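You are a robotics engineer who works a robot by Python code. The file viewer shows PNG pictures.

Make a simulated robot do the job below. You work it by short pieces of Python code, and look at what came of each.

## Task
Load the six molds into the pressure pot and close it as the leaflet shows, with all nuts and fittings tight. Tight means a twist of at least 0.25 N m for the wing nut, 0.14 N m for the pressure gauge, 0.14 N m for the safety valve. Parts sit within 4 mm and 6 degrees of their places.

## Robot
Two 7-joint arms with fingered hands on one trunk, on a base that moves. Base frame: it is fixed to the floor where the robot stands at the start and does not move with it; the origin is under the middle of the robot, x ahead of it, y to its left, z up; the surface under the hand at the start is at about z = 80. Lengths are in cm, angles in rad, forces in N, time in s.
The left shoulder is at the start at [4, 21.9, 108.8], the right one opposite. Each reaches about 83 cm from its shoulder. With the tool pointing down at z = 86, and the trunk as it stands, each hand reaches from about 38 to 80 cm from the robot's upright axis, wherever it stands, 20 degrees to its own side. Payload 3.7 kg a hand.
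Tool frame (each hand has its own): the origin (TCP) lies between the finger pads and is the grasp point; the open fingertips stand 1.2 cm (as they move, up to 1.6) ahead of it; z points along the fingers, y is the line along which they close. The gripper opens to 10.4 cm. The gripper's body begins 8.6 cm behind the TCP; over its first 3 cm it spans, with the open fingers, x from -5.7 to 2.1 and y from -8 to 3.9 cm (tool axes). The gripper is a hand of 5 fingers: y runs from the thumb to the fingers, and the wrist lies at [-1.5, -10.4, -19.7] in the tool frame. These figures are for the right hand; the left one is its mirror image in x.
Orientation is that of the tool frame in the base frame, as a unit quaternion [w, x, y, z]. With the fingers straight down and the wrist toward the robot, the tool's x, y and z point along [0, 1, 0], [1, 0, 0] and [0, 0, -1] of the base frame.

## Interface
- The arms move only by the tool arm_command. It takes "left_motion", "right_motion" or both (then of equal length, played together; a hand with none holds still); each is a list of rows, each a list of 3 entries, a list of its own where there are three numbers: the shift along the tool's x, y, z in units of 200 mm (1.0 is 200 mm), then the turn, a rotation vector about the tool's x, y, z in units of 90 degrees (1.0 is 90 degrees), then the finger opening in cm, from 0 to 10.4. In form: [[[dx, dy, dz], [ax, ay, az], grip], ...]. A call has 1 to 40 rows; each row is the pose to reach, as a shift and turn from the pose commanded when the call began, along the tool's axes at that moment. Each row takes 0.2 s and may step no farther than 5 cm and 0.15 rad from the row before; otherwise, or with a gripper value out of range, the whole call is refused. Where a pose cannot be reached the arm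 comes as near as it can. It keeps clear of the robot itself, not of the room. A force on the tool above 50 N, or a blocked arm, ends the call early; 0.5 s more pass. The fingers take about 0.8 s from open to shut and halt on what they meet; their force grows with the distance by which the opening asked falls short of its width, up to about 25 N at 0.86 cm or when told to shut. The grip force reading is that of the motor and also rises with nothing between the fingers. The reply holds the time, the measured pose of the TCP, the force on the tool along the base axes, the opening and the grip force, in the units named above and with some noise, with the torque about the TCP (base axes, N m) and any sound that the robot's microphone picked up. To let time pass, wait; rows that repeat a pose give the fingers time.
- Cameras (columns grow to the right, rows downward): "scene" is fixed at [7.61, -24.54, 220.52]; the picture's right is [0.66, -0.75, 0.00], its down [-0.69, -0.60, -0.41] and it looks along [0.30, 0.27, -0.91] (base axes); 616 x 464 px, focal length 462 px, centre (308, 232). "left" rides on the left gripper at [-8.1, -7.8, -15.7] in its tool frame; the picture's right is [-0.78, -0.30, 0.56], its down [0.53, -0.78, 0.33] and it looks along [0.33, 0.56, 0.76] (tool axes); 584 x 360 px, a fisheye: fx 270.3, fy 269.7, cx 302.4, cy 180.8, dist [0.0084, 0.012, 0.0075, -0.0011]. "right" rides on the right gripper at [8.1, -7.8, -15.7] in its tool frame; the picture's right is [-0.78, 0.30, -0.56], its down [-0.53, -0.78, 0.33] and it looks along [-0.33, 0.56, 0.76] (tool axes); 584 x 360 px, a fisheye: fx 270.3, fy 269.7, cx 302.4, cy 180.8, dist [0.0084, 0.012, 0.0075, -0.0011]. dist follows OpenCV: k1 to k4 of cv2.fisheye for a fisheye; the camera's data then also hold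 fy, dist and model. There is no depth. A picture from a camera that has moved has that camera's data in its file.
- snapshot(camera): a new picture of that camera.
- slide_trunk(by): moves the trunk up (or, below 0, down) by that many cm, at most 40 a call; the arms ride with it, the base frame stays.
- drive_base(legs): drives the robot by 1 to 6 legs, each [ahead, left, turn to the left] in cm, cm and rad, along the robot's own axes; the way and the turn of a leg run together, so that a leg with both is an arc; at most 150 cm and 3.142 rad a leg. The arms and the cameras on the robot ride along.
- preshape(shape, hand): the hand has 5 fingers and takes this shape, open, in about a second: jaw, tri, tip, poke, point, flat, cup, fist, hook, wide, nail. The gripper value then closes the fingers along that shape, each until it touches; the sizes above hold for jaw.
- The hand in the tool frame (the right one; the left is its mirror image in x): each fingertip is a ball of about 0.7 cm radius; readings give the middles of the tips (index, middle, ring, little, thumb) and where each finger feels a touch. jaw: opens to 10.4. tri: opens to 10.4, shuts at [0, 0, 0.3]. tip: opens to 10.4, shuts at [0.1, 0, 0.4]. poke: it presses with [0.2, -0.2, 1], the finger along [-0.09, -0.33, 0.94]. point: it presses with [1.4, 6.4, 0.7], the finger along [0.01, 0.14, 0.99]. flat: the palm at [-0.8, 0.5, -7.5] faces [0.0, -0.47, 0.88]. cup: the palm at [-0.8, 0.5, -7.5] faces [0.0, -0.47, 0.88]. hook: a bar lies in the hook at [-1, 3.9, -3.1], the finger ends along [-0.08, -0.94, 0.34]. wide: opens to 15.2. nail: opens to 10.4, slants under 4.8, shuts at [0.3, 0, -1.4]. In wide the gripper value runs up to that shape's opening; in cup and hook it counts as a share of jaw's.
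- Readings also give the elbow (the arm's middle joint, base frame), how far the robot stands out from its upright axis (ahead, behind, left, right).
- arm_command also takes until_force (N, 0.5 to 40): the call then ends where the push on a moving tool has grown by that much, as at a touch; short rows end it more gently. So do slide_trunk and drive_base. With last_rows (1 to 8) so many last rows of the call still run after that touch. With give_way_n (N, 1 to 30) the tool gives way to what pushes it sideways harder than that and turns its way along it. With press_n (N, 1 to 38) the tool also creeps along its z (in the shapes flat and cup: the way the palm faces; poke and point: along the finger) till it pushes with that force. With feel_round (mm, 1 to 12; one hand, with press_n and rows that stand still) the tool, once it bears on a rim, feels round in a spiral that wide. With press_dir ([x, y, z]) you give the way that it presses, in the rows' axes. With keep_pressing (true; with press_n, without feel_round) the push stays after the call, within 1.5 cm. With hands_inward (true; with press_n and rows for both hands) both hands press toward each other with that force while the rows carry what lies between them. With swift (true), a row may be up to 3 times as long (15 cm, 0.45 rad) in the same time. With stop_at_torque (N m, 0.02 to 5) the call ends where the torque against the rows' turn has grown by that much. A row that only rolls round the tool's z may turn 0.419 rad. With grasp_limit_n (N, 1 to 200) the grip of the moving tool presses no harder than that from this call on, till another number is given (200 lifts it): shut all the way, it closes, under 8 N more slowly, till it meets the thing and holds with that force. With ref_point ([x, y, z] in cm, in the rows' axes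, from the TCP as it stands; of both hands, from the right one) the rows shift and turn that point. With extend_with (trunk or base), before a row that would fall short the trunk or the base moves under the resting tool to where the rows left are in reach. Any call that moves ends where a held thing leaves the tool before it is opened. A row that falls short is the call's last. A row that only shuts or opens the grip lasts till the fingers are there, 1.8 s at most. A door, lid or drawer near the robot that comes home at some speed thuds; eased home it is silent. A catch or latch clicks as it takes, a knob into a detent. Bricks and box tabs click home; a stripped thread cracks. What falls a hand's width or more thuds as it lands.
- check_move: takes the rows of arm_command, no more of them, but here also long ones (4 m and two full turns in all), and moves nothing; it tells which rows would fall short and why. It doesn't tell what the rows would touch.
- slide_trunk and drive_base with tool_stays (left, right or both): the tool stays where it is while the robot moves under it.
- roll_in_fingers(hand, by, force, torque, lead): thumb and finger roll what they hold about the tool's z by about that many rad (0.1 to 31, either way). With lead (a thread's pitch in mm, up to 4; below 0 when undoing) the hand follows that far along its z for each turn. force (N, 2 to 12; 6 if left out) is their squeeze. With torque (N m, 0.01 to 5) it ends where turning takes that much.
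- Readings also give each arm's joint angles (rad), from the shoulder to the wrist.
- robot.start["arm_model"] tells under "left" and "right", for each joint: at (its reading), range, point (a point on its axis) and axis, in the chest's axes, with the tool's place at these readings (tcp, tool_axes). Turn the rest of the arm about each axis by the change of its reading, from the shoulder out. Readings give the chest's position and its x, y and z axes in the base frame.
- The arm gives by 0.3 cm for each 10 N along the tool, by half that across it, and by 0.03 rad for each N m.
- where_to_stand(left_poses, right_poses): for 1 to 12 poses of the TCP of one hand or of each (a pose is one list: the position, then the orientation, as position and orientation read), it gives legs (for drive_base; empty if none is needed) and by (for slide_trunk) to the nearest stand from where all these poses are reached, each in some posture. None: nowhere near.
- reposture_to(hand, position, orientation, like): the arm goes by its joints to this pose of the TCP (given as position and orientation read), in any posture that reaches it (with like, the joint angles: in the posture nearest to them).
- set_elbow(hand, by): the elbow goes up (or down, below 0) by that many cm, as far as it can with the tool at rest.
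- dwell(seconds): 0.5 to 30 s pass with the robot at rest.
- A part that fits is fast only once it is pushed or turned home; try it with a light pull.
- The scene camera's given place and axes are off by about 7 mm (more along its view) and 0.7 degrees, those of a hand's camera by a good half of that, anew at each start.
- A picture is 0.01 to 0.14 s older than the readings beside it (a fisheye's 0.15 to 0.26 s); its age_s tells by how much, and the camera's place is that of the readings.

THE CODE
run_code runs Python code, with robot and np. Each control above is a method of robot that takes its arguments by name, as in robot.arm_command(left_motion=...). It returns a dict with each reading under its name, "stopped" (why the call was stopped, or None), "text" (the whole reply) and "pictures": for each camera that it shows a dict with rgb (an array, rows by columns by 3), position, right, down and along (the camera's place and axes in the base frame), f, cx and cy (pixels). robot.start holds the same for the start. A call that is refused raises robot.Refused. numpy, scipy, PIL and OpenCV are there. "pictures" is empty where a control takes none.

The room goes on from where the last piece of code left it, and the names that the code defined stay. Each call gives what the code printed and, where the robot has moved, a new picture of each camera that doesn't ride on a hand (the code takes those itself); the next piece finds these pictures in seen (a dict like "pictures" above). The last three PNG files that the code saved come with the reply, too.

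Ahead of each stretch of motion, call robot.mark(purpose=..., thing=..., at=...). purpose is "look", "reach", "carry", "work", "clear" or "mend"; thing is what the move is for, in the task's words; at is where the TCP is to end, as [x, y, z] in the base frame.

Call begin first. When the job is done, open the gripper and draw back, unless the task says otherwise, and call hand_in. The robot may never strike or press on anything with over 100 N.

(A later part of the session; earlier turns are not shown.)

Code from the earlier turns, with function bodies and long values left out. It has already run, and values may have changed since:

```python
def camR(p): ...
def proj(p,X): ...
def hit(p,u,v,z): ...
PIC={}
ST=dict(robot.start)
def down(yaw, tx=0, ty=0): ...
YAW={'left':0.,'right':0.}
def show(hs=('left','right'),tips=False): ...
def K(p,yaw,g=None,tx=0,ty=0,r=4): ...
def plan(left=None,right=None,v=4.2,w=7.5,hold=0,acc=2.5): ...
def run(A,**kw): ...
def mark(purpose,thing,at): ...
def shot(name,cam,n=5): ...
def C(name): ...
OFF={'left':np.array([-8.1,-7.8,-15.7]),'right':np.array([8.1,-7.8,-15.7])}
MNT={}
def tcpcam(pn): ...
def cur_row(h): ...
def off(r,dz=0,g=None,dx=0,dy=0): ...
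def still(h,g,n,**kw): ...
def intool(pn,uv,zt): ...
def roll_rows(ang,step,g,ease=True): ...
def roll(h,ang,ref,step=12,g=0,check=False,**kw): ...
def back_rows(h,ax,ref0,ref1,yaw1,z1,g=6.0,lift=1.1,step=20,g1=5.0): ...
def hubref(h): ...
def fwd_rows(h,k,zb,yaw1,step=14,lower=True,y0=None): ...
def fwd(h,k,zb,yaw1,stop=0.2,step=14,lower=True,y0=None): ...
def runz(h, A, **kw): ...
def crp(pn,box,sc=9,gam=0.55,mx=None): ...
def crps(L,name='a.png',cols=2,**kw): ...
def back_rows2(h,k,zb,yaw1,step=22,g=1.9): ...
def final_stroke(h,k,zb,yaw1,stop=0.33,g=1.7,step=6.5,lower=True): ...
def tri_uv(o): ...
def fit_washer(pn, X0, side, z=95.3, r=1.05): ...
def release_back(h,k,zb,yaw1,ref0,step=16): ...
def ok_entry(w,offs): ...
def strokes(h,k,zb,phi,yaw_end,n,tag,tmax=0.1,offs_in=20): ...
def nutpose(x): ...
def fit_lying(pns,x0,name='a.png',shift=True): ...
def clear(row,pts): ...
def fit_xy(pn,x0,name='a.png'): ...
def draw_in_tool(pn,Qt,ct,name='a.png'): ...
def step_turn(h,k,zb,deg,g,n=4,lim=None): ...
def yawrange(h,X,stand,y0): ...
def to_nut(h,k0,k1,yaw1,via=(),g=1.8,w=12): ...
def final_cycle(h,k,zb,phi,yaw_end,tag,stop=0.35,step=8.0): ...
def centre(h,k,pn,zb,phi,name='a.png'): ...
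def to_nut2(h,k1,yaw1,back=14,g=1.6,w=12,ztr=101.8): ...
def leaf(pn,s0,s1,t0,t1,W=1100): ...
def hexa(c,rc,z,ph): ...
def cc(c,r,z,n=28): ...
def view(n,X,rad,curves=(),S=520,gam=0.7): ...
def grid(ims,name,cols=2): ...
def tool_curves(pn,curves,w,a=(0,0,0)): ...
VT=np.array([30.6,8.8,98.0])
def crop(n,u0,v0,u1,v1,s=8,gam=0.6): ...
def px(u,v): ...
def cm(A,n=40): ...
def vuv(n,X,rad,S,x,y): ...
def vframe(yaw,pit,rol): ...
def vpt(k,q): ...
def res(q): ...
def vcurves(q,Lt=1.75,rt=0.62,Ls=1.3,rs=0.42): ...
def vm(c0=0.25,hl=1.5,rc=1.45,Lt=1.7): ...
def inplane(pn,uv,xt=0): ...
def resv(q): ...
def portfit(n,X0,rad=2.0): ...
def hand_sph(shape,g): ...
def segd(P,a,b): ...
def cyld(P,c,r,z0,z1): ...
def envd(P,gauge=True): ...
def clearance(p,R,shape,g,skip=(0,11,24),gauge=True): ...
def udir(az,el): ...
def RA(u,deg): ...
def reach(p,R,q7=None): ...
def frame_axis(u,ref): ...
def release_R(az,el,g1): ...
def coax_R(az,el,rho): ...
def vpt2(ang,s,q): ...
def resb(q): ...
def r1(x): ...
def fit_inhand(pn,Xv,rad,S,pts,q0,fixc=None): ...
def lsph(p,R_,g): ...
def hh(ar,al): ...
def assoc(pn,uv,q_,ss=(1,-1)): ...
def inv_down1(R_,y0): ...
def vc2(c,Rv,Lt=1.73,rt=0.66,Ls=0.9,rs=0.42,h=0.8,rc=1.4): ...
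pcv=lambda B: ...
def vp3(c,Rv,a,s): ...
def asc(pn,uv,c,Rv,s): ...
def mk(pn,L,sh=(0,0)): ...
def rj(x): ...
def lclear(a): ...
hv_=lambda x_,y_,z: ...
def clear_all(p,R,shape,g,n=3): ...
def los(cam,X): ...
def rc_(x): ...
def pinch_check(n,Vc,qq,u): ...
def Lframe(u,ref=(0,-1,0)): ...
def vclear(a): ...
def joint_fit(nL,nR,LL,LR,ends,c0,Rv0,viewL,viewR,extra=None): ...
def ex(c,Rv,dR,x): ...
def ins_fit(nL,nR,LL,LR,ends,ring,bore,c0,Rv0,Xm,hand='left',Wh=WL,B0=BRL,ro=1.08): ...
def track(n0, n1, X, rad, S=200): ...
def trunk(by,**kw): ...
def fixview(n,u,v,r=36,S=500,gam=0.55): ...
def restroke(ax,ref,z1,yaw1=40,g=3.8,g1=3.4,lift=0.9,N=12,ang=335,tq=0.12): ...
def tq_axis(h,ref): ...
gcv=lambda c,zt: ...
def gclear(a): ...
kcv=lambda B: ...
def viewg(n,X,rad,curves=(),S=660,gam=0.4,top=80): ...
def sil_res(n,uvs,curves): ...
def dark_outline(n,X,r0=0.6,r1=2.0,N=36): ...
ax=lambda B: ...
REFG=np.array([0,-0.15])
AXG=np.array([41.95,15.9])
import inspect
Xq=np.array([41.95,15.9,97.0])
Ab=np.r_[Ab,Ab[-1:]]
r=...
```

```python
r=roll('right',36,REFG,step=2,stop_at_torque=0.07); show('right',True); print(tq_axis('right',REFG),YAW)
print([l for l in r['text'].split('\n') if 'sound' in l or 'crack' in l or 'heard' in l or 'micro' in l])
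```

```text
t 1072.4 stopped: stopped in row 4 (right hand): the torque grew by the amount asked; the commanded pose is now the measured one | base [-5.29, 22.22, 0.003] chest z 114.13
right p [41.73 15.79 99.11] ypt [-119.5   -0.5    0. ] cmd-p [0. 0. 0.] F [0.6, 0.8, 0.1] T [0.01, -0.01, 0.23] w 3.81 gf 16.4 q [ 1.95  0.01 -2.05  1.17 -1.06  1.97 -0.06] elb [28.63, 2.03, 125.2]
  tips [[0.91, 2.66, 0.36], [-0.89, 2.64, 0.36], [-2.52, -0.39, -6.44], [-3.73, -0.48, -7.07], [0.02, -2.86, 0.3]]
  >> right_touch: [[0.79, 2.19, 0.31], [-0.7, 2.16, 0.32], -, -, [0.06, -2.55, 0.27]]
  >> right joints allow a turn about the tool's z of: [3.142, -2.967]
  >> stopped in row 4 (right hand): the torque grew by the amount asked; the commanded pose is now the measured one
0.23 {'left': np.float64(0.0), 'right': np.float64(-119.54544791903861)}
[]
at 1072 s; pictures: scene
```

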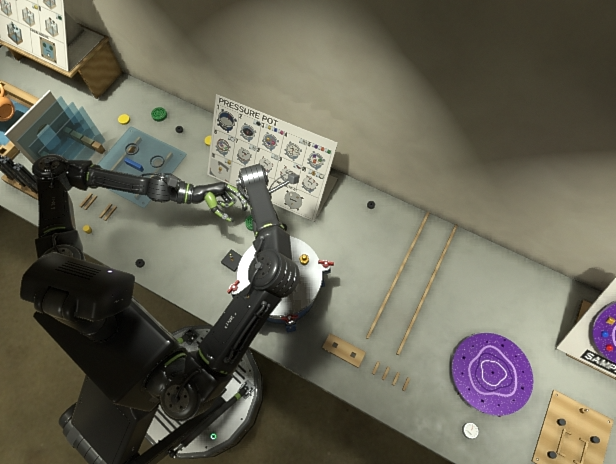

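```python
print(list(PIC.keys()))
shot('sW','scene',9)
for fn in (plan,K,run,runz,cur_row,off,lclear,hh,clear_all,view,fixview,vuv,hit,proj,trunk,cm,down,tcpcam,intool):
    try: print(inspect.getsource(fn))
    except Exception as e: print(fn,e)
import os; print(sorted([f for f in os.listdir('.') if f.endswith('.png')])[:400])
```

```text
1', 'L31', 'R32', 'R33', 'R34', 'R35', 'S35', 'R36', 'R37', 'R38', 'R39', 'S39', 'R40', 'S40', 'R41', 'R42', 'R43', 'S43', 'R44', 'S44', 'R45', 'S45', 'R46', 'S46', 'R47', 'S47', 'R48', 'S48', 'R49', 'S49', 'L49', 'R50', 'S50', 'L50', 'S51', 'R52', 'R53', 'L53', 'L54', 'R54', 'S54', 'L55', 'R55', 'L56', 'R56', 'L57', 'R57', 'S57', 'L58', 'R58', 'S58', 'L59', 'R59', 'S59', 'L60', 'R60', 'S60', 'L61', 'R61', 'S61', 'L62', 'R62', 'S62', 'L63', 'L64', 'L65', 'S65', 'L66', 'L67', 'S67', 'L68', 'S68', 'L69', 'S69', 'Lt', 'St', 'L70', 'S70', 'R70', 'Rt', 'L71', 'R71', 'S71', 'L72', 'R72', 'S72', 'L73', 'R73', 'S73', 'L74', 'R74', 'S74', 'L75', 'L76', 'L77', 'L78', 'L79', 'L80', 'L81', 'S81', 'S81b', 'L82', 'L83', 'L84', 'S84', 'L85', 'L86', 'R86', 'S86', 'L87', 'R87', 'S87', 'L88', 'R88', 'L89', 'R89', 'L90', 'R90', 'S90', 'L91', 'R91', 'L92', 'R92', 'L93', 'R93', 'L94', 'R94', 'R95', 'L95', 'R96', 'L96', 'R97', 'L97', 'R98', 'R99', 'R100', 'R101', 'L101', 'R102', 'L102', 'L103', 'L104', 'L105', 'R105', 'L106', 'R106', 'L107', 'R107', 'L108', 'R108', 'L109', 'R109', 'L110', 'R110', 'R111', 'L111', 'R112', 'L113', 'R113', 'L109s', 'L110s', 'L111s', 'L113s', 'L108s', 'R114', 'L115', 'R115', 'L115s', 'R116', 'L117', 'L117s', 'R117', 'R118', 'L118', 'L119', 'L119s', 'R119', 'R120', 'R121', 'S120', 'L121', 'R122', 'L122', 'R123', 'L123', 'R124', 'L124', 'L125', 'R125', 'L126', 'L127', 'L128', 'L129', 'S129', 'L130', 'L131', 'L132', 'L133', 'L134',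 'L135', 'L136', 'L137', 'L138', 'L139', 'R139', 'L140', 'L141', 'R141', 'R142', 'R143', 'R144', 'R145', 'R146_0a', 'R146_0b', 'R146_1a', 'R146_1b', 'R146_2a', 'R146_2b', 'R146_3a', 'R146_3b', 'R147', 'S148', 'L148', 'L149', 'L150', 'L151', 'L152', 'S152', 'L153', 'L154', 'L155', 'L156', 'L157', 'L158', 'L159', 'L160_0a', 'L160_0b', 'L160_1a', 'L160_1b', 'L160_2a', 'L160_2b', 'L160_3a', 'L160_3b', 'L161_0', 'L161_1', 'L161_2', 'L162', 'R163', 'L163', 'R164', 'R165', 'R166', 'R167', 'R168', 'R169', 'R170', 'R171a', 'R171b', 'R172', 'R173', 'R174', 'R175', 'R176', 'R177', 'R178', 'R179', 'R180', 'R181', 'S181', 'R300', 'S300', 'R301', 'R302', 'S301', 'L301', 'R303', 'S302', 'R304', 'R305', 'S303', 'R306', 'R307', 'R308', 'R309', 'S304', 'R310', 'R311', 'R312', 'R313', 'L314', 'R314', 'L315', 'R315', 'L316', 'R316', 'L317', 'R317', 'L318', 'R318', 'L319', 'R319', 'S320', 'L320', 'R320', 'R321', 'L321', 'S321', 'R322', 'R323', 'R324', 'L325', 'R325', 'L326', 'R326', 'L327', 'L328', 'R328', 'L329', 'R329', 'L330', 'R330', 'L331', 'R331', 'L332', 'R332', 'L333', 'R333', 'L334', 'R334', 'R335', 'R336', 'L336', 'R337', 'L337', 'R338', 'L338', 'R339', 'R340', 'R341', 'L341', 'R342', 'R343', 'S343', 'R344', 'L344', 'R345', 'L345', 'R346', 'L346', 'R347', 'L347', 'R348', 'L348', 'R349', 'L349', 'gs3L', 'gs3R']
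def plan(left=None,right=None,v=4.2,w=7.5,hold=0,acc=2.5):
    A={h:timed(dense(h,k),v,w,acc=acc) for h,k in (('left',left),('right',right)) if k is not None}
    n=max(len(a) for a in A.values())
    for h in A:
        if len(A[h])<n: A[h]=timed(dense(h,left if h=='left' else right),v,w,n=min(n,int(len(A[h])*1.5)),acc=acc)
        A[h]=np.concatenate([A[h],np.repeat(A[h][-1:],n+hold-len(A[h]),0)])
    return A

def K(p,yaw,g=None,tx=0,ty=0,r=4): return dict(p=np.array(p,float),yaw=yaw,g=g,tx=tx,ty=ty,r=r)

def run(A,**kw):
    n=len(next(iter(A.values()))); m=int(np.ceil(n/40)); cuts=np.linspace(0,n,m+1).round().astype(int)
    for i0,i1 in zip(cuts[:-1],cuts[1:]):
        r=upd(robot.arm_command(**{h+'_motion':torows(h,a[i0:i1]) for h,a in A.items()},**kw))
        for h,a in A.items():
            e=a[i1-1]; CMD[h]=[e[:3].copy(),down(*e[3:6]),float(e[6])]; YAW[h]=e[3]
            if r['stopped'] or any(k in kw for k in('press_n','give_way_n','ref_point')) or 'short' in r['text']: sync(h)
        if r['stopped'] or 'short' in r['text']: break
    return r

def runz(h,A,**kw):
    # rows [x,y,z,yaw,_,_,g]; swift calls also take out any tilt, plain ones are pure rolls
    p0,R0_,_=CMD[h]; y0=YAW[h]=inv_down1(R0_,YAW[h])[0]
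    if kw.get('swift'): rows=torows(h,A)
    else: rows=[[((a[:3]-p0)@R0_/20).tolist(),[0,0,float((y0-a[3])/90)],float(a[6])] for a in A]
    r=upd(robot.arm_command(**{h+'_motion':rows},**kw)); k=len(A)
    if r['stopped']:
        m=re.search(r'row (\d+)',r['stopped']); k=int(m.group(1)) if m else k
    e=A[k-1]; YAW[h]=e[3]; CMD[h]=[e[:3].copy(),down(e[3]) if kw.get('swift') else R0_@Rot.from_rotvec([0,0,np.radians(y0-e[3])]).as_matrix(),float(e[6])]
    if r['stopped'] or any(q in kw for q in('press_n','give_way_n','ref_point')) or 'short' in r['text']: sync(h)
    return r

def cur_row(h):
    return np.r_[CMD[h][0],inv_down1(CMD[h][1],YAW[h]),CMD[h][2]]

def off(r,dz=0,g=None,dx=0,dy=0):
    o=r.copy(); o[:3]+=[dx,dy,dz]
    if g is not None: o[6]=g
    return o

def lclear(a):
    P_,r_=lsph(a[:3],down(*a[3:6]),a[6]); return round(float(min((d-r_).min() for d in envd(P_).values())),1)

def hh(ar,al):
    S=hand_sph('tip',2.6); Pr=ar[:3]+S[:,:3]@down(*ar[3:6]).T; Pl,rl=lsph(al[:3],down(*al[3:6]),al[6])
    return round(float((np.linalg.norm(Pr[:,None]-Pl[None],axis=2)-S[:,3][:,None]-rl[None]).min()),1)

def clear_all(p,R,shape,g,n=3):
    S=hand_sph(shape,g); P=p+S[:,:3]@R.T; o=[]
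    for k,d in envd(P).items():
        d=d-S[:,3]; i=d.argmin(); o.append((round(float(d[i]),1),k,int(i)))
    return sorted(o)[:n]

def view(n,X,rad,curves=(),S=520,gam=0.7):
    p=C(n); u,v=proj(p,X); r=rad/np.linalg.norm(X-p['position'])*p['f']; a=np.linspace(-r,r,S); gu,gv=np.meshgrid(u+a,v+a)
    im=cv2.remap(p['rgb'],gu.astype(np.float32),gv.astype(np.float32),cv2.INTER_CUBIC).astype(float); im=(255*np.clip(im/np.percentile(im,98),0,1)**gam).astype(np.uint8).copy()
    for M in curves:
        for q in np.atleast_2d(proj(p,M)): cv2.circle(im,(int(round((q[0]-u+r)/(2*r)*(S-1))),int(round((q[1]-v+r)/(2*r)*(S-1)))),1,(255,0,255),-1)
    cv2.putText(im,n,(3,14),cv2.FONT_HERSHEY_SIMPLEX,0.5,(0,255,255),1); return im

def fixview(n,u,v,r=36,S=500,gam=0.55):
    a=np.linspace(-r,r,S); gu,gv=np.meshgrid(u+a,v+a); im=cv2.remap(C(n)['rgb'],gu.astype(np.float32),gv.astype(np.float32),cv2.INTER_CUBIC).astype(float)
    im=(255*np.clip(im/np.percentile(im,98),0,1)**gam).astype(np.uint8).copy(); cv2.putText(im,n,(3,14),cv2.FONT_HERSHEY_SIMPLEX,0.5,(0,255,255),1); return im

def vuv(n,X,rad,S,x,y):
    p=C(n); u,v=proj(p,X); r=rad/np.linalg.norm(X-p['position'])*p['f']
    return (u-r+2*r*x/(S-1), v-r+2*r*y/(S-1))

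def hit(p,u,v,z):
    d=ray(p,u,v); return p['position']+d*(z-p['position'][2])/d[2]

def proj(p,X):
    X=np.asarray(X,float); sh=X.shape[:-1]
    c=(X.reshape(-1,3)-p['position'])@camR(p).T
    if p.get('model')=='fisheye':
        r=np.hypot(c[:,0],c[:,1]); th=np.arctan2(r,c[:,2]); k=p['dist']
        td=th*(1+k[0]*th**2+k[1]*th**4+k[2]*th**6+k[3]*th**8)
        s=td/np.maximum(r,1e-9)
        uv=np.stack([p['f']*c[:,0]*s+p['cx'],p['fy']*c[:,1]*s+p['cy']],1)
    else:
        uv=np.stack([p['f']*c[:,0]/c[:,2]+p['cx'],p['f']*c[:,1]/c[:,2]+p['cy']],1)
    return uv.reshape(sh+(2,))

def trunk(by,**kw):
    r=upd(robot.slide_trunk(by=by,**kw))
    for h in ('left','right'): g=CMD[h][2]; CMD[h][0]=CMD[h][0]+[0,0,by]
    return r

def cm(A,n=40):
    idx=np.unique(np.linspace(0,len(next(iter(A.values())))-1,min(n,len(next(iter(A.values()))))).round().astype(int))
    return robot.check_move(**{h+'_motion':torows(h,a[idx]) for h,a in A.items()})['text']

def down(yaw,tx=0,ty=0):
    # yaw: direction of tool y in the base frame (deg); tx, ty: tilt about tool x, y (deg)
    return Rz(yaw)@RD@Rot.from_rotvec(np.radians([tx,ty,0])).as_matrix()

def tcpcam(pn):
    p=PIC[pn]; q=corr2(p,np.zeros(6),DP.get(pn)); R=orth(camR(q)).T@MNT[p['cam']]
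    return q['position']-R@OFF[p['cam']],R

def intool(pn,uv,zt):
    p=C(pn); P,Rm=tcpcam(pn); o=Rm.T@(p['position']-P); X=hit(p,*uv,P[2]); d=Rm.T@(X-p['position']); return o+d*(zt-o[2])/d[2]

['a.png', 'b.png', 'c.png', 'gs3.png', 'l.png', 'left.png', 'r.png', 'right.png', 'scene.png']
at 1072 s; pictures: none, as the robot has not moved
```

```python
def best_for(X,nmax=12,cams=('left','right'),margin=25):
    o=[]
    for n,p in PIC.items():
        if p['cam'] not in cams: continue
        try: q=C(n)
        except Exception: continue
        c=(X-q['position'])@camR(q).T
        if c[2]<=0: continue
        u,v=proj(q,X)
        if margin<u<584-margin and margin<v<360-margin: o.append((round(float(np.linalg.norm(c)),1),n,int(u),int(v)))
    return sorted(o)[:nmax]
XW=np.array([9.6,72.4,81.2])
print(best_for(XW))
XL=np.array([60.5,24.,85.])
print(best_for(XL,30))
XV=np.array([30.6,8.8,97.])
print(best_for(XV,30))
grid([view('sW',XW,8,S=600),view('sW',np.array([57,36,92.]),28,S=600)],'a.png')
```

```text
[(21.1, 'L140', 348, 115), (23.8, 'L139', 375, 146), (25.1, 'L12', 438, 318), (43.4, 'L62', 464, 30), (44.8, 'L154', 228, 90), (47.2, 'L153', 329, 334), (73.5, 'L127', 268, 39), (74.4, 'L131', 235, 73), (74.5, 'L137', 237, 73), (74.7, 'L135', 233, 79), (74.9, 'L133', 233, 80), (75.5, 'L155', 287, 26)]
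[(28.7, 'L156', 542, 249), (28.9, 'R323', 406, 52), (29.7, 'R324', 400, 61), (30.4, 'L155', 536, 252), (30.5, 'R322', 371, 60), (30.6, 'L2', 159, 273), (32.5, 'R166', 103, 183), (37.2, 'R28', 289, 54), (37.3, 'L1', 239, 288), (38.6, 'L161_0', 256, 303), (38.9, 'R96', 211, 48), (39.5, 'L160_3b', 249, 259), (39.9, 'L162', 274, 313), (39.9, 'R93', 210, 54), (39.9, 'R94', 208, 57), (39.9, 'R95', 208, 57), (40.2, 'L160_3a', 325, 136), (40.2, 'L97', 286, 334), (40.3, 'L160_1a', 321, 141), (40.3, 'R90', 208, 59), (40.3, 'R91', 208, 59), (40.3, 'R92', 208, 57), (40.4, 'L160_2a', 319, 142), (40.9, 'L160_0a', 309, 151), (41.1, 'R27', 266, 86), (41.2, 'R174', 178, 69), (41.8, 'L158', 272, 202), (42.5, 'L321', 196, 172), (42.5, 'R339', 370, 334), (42.5, 'R97', 190, 81)]
[(11.0, 'L14', 133, 147), (11.1, 'R24', 294, 255), (15.2, 'L13', 257, 205), (15.8, 'L127', 404, 325), (15.8, 'R21', 247, 263), (15.8, 'R22', 245, 266), (15.8, 'R23', 250, 269), (15.8, 'R38', 396, 218), (16.0, 'L137', 440, 295), (16.1, 'L135', 444, 287), (16.2, 'L133', 442, 287), (16.2, 'L7', 146, 75), (16.4, 'L131', 437, 299), (16.4, 'R142', 157, 219), (16.9, 'R92', 26, 318), (17.0, 'R335', 97, 264), (17.1, 'R90', 30, 323), (17.1, 'R91', 30, 323), (17.2, 'R173', 180, 195), (17.3, 'R171b', 165, 198), (17.4, 'R116', 27, 170), (17.4, 'R302', 102, 260), (17.4, 'R303', 103, 260), (17.4, 'R304', 103, 260), (17.5, 'L73', 312, 312), (17.7, 'R139', 153, 224), (17.7, 'R141', 156, 225), (17.7, 'R336', 105, 184), (17.7, 'R337', 109, 178), (17.8, 'R111', 25, 171)]
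at 1072 s; pictures: a.png
```

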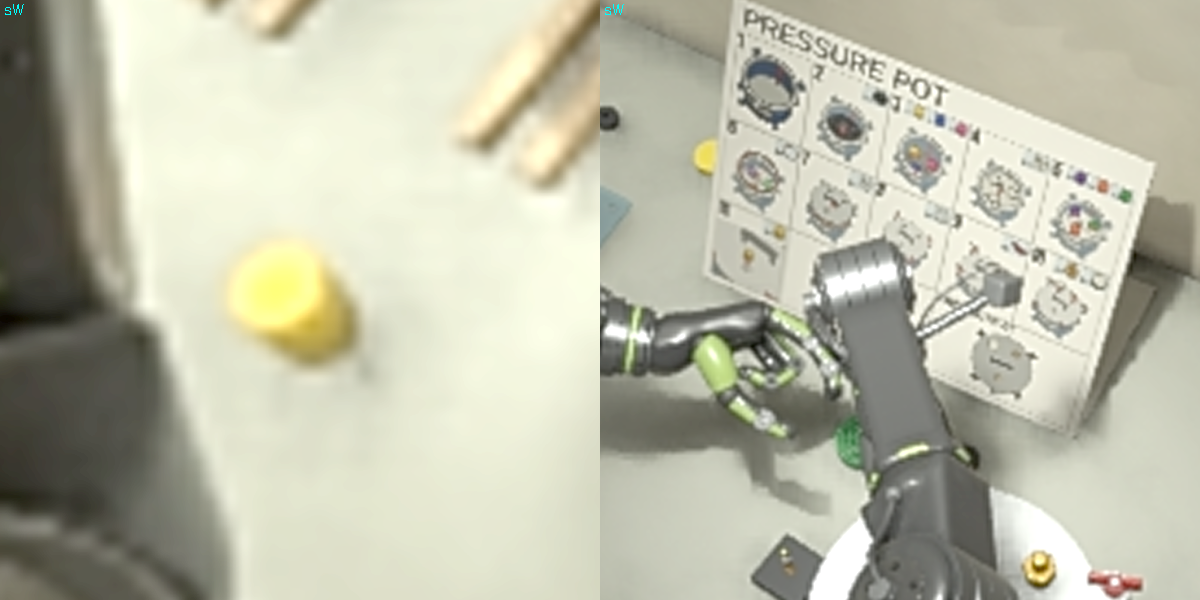

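```python
XP11=hit(C('sW'),*vuv('sW',np.array([57,36,92.]),28,600,150,255),85.0); print(XP11)
print(best_for(XP11,12))
ims=[view(n,XW,3.5,S=440) for n in ('L140','L139','L12')]
ims+=[view(n,XP11,7,S=440) for n in [b[1] for b in best_for(XP11,6)]]
grid(ims,'a.png',3)
ims=[view(n,XV,3.5,S=440) for n in ('L127','L137','R142','R335','R173','R302')]
grid(ims,'b.png',3)
```

```text
[53.66 53.92 85.  ]
[(34.1, 'L150', 358, 49), (35.4, 'L149', 341, 67), (35.8, 'L151', 350, 76), (37.8, 'L347', 32, 184), (37.8, 'L348', 32, 183), (37.8, 'L349', 31, 182), (37.8, 'gs3L', 31, 182), (38.4, 'L336', 34, 189), (38.5, 'L334', 33, 187), (38.5, 'L337', 34, 189), (38.5, 'L338', 34, 189), (38.5, 'L344', 33, 187)]
at 1072 s; pictures: a.png, b.png
```

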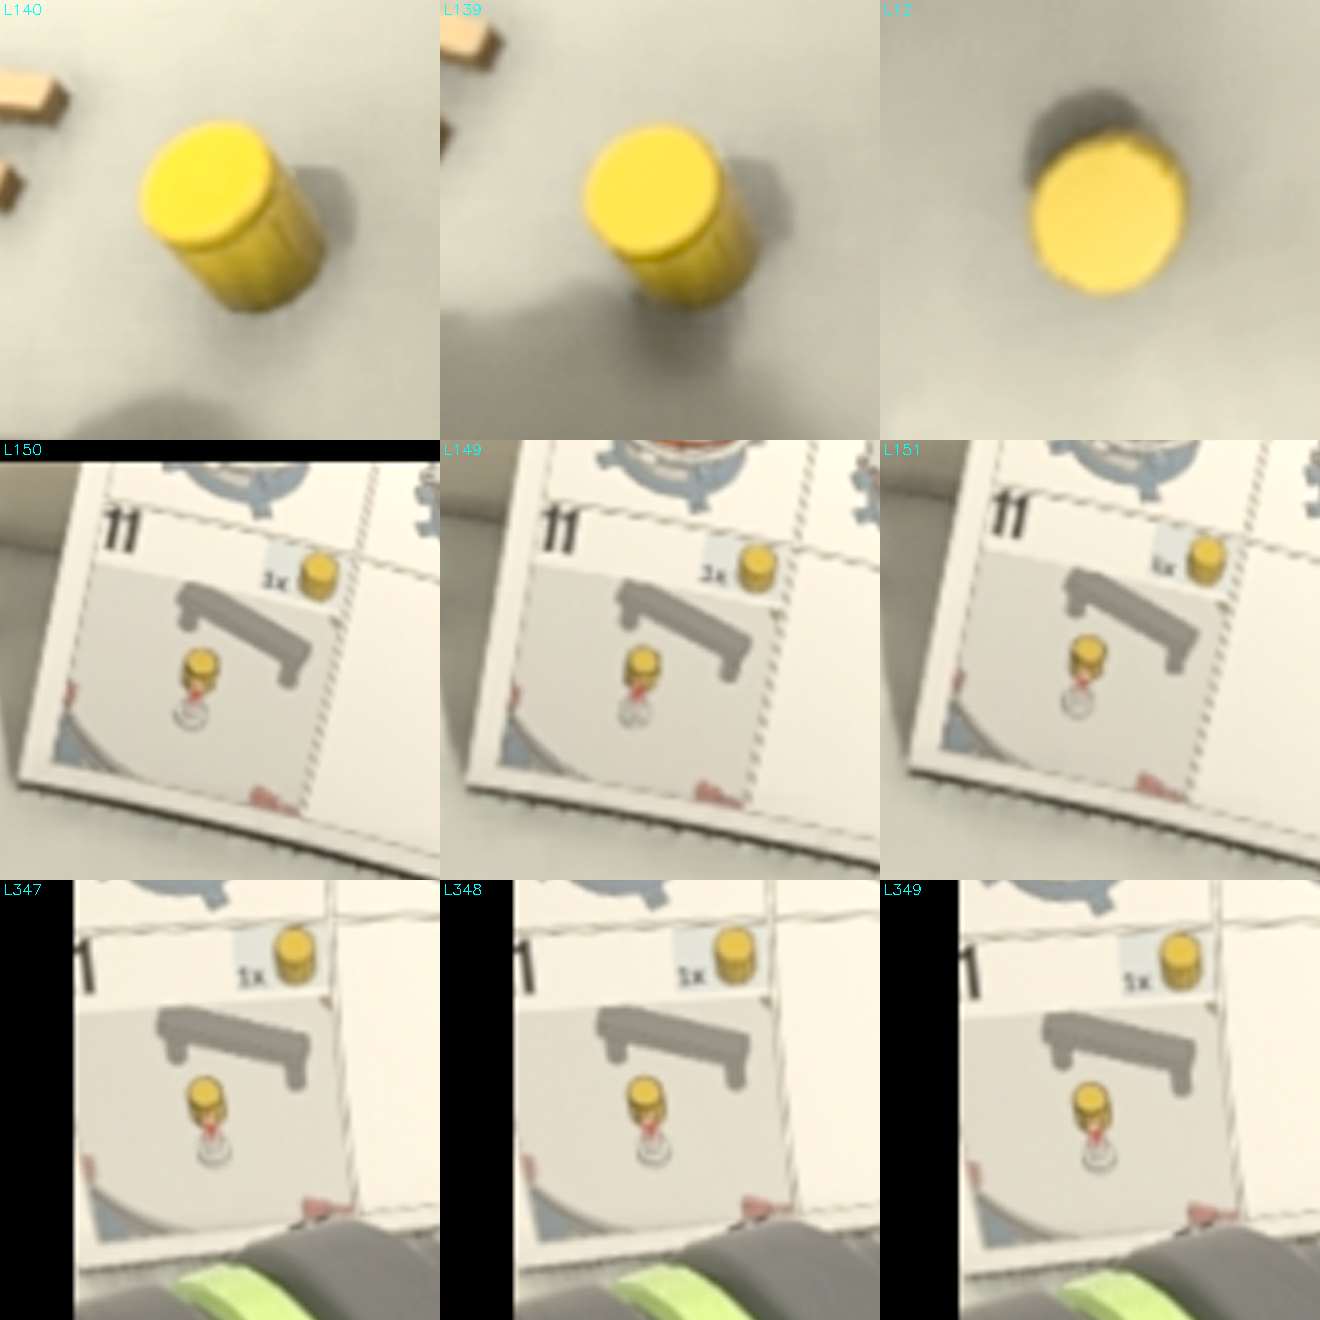

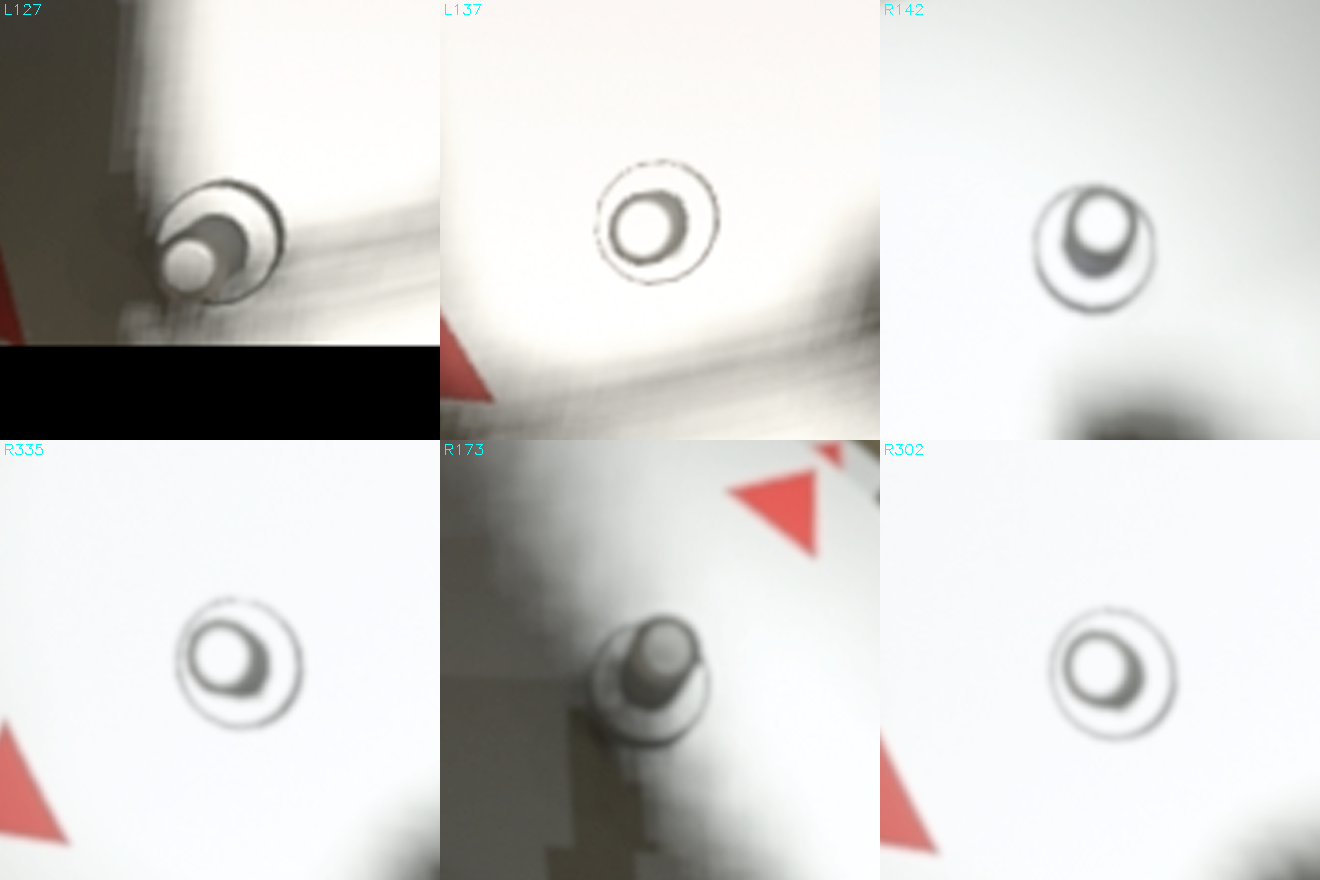

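```python
obs=[('L140',vuv('L140',XW,3.5,440,208,184)),('L139',vuv('L139',XW,3.5,440,652-440,189)),('L12',vuv('L12',XW,3.5,440,1107-880,216)),('sW',vuv('sW',XW,8,600,276,290))]
for n,uv in obs:
    print(n,[hit(C(n),*uv,z).round(2) for z in (82.3,82.6,82.9)], C(n)['position'].round(1))
```

```text
L140 [array([ 9.26, 72.31, 82.3 ]), array([ 8.99, 72.41, 82.6 ]), array([ 8.72, 72.51, 82.9 ])] [-3.7 77.2 96.9]
L139 [array([ 9.35, 72.27, 82.3 ]), array([ 9.15, 72.33, 82.6 ]), array([ 8.95, 72.39, 82.9 ])] [ -3.  76. 101.]
L12 [array([ 9.31, 72.37, 82.3 ]), array([ 9.26, 72.35, 82.6 ]), array([ 9.22, 72.34, 82.9 ])] [  5.7  71.2 105.9]
sW [array([ 9.37, 72.25, 82.3 ]), array([ 9.37, 72.04, 82.6 ]), array([ 9.37, 71.83, 82.9 ])] [  7.8 -24.6 219.7]
at 1072 s; pictures: none, as the robot has not moved
```

```python
WT=np.array([9.32,72.31,82.25])
ims=[view(n,WT-[0,0,1],2.6,[cc(WT,1.15,82.25,40),cc(WT,1.1,80.05,40)],S=440) for n in ('L140','L139','L12')]
print(VT)
bv=[b for b in best_for(XV,400)]
# side views of the vent
sv=[]
for d,n,u,v in bv:
    P=C(n)['position']; el=np.degrees(np.arctan2(P[2]-97,np.linalg.norm(P[:2]-XV[:2])))
    if el<50 and d<34: sv.append((n,d,round(el)))
print(sv)
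grid(ims,'a.png',3)
```

```text
[30.6  8.8 98. ]
[('L14', 11.0, 15), ('L13', 15.2, 44), ('R38', 15.8, 25), ('L7', 16.2, 10), ('R37', 19.3, 43), ('L107', 20.2, 40), ('R113', 20.4, 49), ('L5', 20.6, 40), ('L11', 20.7, 8), ('L6', 20.8, 39), ('R17', 21.3, 9), ('L106', 22.0, 44), ('R110', 22.3, 45), ('L129', 22.5, 46), ('R32', 22.5, 25), ('L10', 22.7, 27), ('L128', 22.7, 46), ('R31', 22.7, 25), ('L4', 22.8, 46), ('R34', 22.9, 22), ('R33', 23.2, 23), ('L60', 23.3, 35), ('L160_3b', 23.4, 43), ('L59', 23.6, 37), ('R16', 23.8, 28), ('R340', 24.1, 44), ('R46', 24.2, 45), ('R176', 24.8, 47), ('R178', 25.0, 47), ('L83', 25.2, 35), ('R143', 25.3, 38), ('L126', 25.4, 37), ('L82', 25.7, 37), ('L85', 25.7, 33), ('L61', 25.8, 42), ('R171a', 25.8, 46), ('R30', 25.8, 37), ('R146_2b', 25.9, 39), ('L81', 26.0, 37), ('R146_0b', 26.0, 39), ('R339', 26.0, 39), ('L136', 26.1, 44), ('R146_1b', 26.1, 39), ('L161_0', 26.2, 38), ('L58', 26.3, 44), ('R145', 26.3, 39), ('R147', 26.3, 38), ('R177', 26.3, 38), ('L130', 26.4, 43), ('L132', 26.4, 43), ('R165', 26.7, 37), ('L134', 26.8, 43), ('L57', 26.9, 43), ('R146_3b', 26.9, 37), ('L125', 27.0, 40), ('L93', 27.4, 33), ('L94', 27.4, 32), ('L95', 27.4, 32), ('R169', 27.5, 40), ('L84', 27.6, 42), ('L92', 27.6, 33), ('L90', 27.9, 34), ('L91', 27.9, 34), ('R168', 28.2, 41), ('L55', 28.4, 6), ('L56', 28.4, 6), ('L161_1', 28.5, 34), ('L162', 28.7, 41), ('L156', 30.0, 31), ('L86', 30.0, 46), ('L54', 30.1, 9), ('L97', 30.3, 41), ('L161_2', 30.5, 32), ('R62', 30.8, 48), ('R70', 30.9, 48), ('R71', 30.9, 48), ('R72', 30.9, 48), ('R73', 30.9, 48), ('R74', 30.9, 48), ('Rt', 30.9, 48), ('L155', 31.1, 34), ('R167', 31.4, 32), ('L321', 32.1, 35), ('L157', 32.2, 29), ('L159', 32.2, 30), ('L160_1b', 32.3, 29), ('L160_0b', 32.4, 30), ('L160_2b', 32.4, 29), ('L105', 32.9,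 48), ('R121', 33.6, 29)]
at 1072 s; pictures: a.png
```

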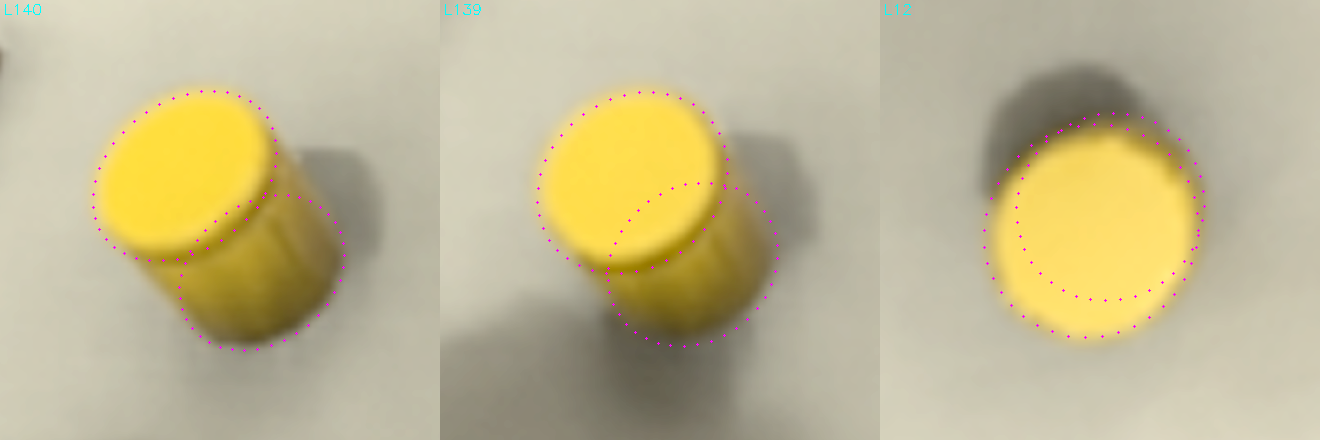

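```python
cur=[cc(VT,0.4,98.0,16),cc(VT,0.5,95.75,16),cc(VT,1.0,95.75,24)]
ims=[view(n,np.array([30.6,8.8,96.7]),2.6,cur,S=440) for n in ('L107','R113','L129','L160_3b','R340','R143','L161_0','R147','R177')]
grid(ims,'a.png',3)
```

```text
at 1072 s; pictures: a.png
```

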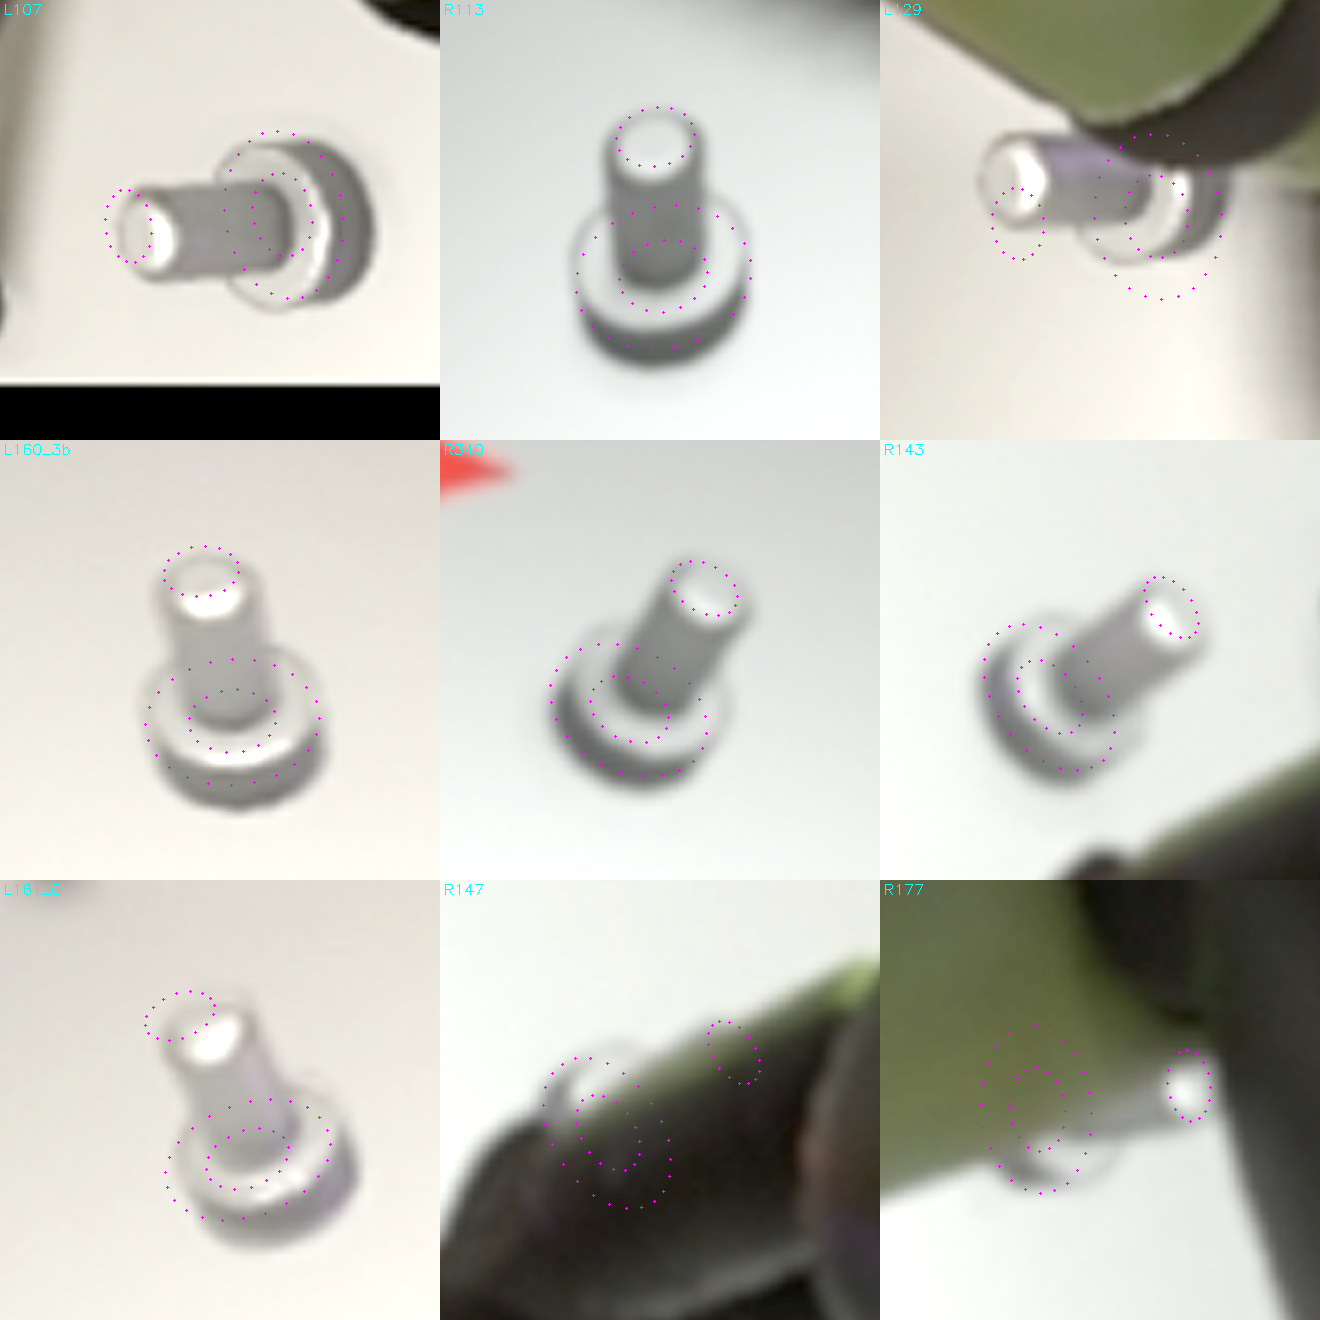

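```python
print(C('gs3L')['position'].round(1), MNT['right'], OFF['right'])
VT=np.array([30.6,8.8,97.85])
def camof(h,row):
    R_=down(*row[3:6]); P=row[:3]+R_@OFF[h]; M=MNT[h]
    return P,R_@M.T if True else None
# verify with the current picture
p=C('gs3R'); Pt,Rt=tcpcam('gs3R'); print(np.round(camR(p)-MNT['right']@Rt.T,2))
def uvof(h,row,X):
    R_=down(*row[3:6]); P=row[:3]+R_@OFF[h]; A=MNT[h]@R_.T
    q=dict(p); q.update(position=P,right=A[0],down=A[1],along=A[2]); 
    c=(X-P)@A.T
    return proj(q,X),P,c[2]
def occl(h,row,P,X,g=3.0):
    if h=='right': S=hand_sph('tri',g); Q=row[:3]+S[:,:3]@down(*row[3:6]).T; rr=S[:,3]
    else: Q,rr=lsph(row[:3],down(*row[3:6]),g)
    return Q,rr
def los(P,X,Q,rr,skip=4.0):
    d=X-P; L=np.linalg.norm(d); d=d/L; t=np.clip((Q-P)@d,skip,L); m=np.linalg.norm(Q-P,axis=1)>skip+1
    return float((np.linalg.norm(Q-P-t[:,None]*d,axis=1)-rr)[m].min())
rowL=np.array([30.6,8.8,100.3,-45,0,0,2.2])
QL,rL=lsph(rowL[:3],down(*rowL[3:6]),2.2)
res=[]
Xt=np.array([30.6,8.8,98.0])
for yaw in (0,15,30,45):
  for tx,ty in ((0,0),(0,20),(0,35),(0,50),(20,20),(20,35),(-20,20),(-20,35),(30,0),(-30,0)):
    R_=down(yaw,tx,ty)
    for az in (-130,-115,-100,-85):
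      for el in (12,18,24):
        for dist in (17,20,23,26):
            P=Xt+dist*np.array([np.cos(np.radians(el))*np.cos(np.radians(az)),np.cos(np.radians(el))*np.sin(np.radians(az)),np.sin(np.radians(el))])
            row=np.r_[P-R_@OFF['right'],yaw,tx,ty,5.6]
            uv,_,cz=uvof('right',row,Xt)
            if cz<=0 or not(50<uv[0]<534 and 45<uv[1]<315): continue
            cl=clear_all(row[:3],R_,'tri',5.6,1)[0]
            if cl[0]<3: continue
            Q,rr=occl('right',row,P,Xt,5.6)
            lo=los(P,Xt,Q,rr)
            if lo<1.5: continue
            h_=hh(row,rowL)
            if h_<4: continue
            res.append((dist,el,az,yaw,tx,ty,row[:3].round(1).tolist(),uv.round().tolist(),cl[:2],round(lo,1),h_))
print(len(res))
for r_ in sorted(res,key=lambda r:(abs(r[4])+abs(r[5]))/15+r[0]/3+r[1]/12)[:40]: print(r_)
```

```text
[ 32.8  41.9 114.1] [[-0.78  0.3  -0.56]
 [-0.54 -0.78  0.33]
 [-0.33  0.56  0.76]] [  8.1  -7.8 -15.7]
[[ 0.  0. -0.]
 [-0. -0.  0.]
 [-0. -0. -0.]]
70
(17, 24, -130, 15, -30, 0, [36.8, -7.1, 95.2], [88.0, 60.0], (3.1, 'lid'), 8.0, 9.5)
(17, 18, -130, 0, -20, 20, [33.3, -6.4, 89.3], [80.0, 58.0], (3.1, 'lid'), 8.0, 12.1)
(20, 24, -130, 15, -30, 0, [35.1, -9.2, 96.4], [88.0, 60.0], (5.2, 'lid'), 8.0, 11.4)
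(20, 24, -115, 30, -30, 0, [39.6, -7.5, 96.4], [88.0, 60.0], (3.9, 'lid'), 8.0, 11.0)
(20, 18, -130, 0, -20, 20, [31.5, -8.6, 90.3], [80.0, 58.0], (5.0, 'lid'), 8.0, 14.0)
(20, 18, -115, 15, -20, 20, [35.9, -7.8, 90.3], [80.0, 58.0], (3.5, 'lid'), 8.0, 13.6)
(20, 24, -130, 0, -20, 20, [31.9, -8.0, 92.2], [82.0, 91.0], (4.3, 'lid'), 7.8, 12.4)
(23, 18, -100, 15, 0, 35, [33.7, -8.4, 87.6], [78.0, 71.0], (3.2, 'gauge'), 8.0, 15.7)
(23, 24, -130, 15, -30, 0, [33.3, -11.3, 97.7], [88.0, 60.0], (7.6, 'lid'), 8.0, 13.4)
(23, 24, -130, 30, -30, 0, [33.8, -7.0, 97.7], [151.0, 85.0], (3.8, 'lid'), 7.2, 8.8)
(23, 24, -115, 30, -30, 0, [38.4, -10.0, 97.7], [88.0, 60.0], (6.3, 'lid'), 8.0, 13.0)
(23, 24, -115, 45, -30, 0, [37.8, -5.6, 97.7], [151.0, 85.0], (3.2, 'lid'), 7.2, 8.6)
(23, 24, -100, 45, -30, 0, [43.0, -7.3, 97.7], [88.0, 60.0], (5.0, 'FR'), 8.0, 13.0)
(23, 18, -130, 0, -20, 20, [29.6, -10.8, 91.2], [80.0, 58.0], (6.2, 'gauge'), 8.0, 15.4)
(23, 18, -130, 15, -20, 20, [29.9, -7.3, 91.2], [153.0, 56.0], (3.1, 'lid'), 7.4, 12.5)
(23, 18, -115, 15, -20, 20, [34.7, -10.4, 91.2], [80.0, 58.0], (4.4, 'gauge'), 8.0, 15.5)
(23, 18, -100, 30, -20, 20, [39.5, -8.6, 91.2], [80.0, 58.0], (4.3, 'lid'), 8.0, 15.2)
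(23, 24, -115, 0, 0, 35, [29.5, -7.9, 89.8], [93.0, 98.0], (4.4, 'gauge'), 7.7, 15.4)
(23, 24, -100, 15, 0, 35, [33.9, -7.6, 89.8], [93.0, 98.0], (3.5, 'lid'), 7.7, 14.8)
(26, 18, -130, 30, -30, 0, [31.4, -9.9, 96.3], [165.0, 58.0], (5.2, 'NR'), 7.2, 11.6)
(26, 18, -115, 45, -30, 0, [36.2, -9.0, 96.3], [165.0, 58.0], (3.9, 'lid'), 7.2, 11.1)
(23, 24, -130, 0, -20, 20, [30.2, -10.1, 93.4], [82.0, 91.0], (6.6, 'lid'), 7.8, 13.6)
(23, 12, -130, 0, -20, 35, [29.4, -7.1, 88.8], [108.0, 83.0], (4.5, 'lid'), 7.7, 15.1)
(20, 24, -115, 0, -20, 35, [36.1, -6.4, 92.1], [58.0, 169.0], (3.1, 'lid'), 7.6, 12.8)
(23, 24, -115, 15, -20, 20, [35.1, -9.6, 93.4], [82.0, 91.0], (5.1, 'lid'), 7.8, 14.4)
(23, 12, -115, 15, -20, 35, [33.5, -6.8, 88.8], [108.0, 83.0], (3.3, 'lid'), 7.7, 14.9)
(23, 24, -100, 30, -20, 20, [39.7, -7.8, 93.4], [82.0, 91.0], (3.5, 'lid'), 7.8, 14.1)
(26, 24, -130, 15, -30, 0, [31.5, -13.4, 98.9], [88.0, 60.0], (9.7, 'NR'), 8.0, 15.3)
(26, 24, -130, 30, -30, 0, [32.0, -9.1, 98.9], [151.0, 85.0], (5.7, 'NR'), 7.2, 10.7)
(26, 24, -115, 30, -30, 0, [37.3, -12.4, 98.9], [88.0, 60.0], (8.8, 'lid'), 8.0, 15.0)
(26, 24, -130, 45, -30, 0, [31.4, -4.8, 98.9], [208.0, 117.0], (3.0, 'NR'), 6.2, 6.1)
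(26, 24, -115, 45, -30, 0, [36.6, -8.1, 98.9], [151.0, 85.0], (5.2, 'lid'), 7.2, 10.3)
(26, 24, -100, 45, -30, 0, [42.5, -10.0, 98.9], [88.0, 60.0], (7.5, 'lid'), 8.0, 14.9)
(26, 18, -130, 0, -20, 20, [27.8, -13.0, 92.1], [80.0, 58.0], (7.2, 'gauge'), 8.0, 17.1)
(26, 18, -130, 15, -20, 20, [28.1, -9.5, 92.1], [153.0, 56.0], (5.1, 'NR'), 7.4, 14.2)
(26, 18, -115, 15, -20, 20, [33.5, -13.0, 92.1], [80.0, 58.0], (5.4, 'gauge'), 8.0, 17.6)
(26, 18, -115, 30, -20, 20, [32.9, -9.5, 92.1], [153.0, 56.0], (4.2, 'lid'), 7.4, 13.7)
(26, 18, -100, 30, -20, 20, [39.0, -11.5, 92.1], [80.0, 58.0], (5.2, 'gauge'), 8.0, 17.3)
(26, 18, -85, 45, -20, 20, [44.0, -8.6, 92.1], [80.0, 58.0], (5.3, 'lid'), 8.0, 17.3)
(23, 18, -130, 0, -20, 35, [29.8, -6.6, 91.1], [114.0, 113.0], (3.4, 'lid'), 7.4, 13.7)
at 1072 s; pictures: none, as the robot has not moved
```

```python
for n in ('L139','L140','L12'):
    P_,R_=tcpcam(n); print(n,P_.round(1),np.round(inv_down1(R_,0),1))
print(cur_row('left'),cur_row('right'))
for yw in (-60,-45,-30,0,20):
    A=plan(left=[K([32,44,103],yw*0.3,4.0,0,-45,r=10),K([11,70,94],yw,4.0,r=6),K([9.32,72.31,81.9],yw,4.0)])
    print(yw,len(A['left']),cm(A)[:600].replace('\n',' | '))
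```

```text
L139 [ 7.1 80.5 85.5] [-20.1  -0.2  -0. ]
L140 [ 6.7 80.9 81.3] [-24.8  -0.1  -0.2]
L12 [12.  62.  90.4] [-100.    -0.1    0.2]
[ 41.    30.   101.45   0.     0.   -70.     3.6 ] [  41.73   15.79   99.11 -119.55   -0.47    0.01    0.  ]
-60 18 every row is in reach | left fingertips at the last pose, as now bent (base frame): [[9.7, 69.9, 81.9], [11.2, 70.8, 81.9], [11.0, 74.3, 87.8], [11.9, 74.9, 88.6], [7.9, 74.7, 82.1]]
-45 18 every row is in reach | left fingertips at the last pose, as now bent (base frame): [[10.3, 70.1, 81.9], [11.6, 71.3, 81.9], [10.5, 74.7, 87.9], [11.2, 75.5, 88.6], [7.4, 74.3, 82.0]]
-30 18 every row is in reach | left fingertips at the last pose, as now bent (base frame): [[10.9, 70.4, 81.9], [11.8, 72.0, 81.9], [9.8, 74.9, 87.9], [10.3, 75.9, 88.6], [6.9, 73.8, 82.0]]
0 18 every row is in reach | left fingertips at the last pose, as now bent (base frame): [[11.7, 71.6, 81.9], [11.7, 73.4, 81.9], [8.5, 74.9, 87.9], [8.4, 76.0, 88.6], [6.6, 72.5, 82.0]]
20 18 left hand would fall short: row 8, 9, 10, 11, 12, 13, 14 (row 8: joint 4 at its end (1 is at the shoulder); short by 3.0 cm and 0.07 rad; another posture of the arm reaches the last pose; with extend_with the robot looks for a place from which the rows are in reach) | left fingertips at the last pose, as now bent (base frame): [[11.9, 72.5, 81.9], [11.2, 74.2, 81.9], [7.7, 74.5, 87.9], [7.2, 75.5, 88.6], [6.8, 71.6, 82.0]]
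at 1072 s; pictures: scene
```

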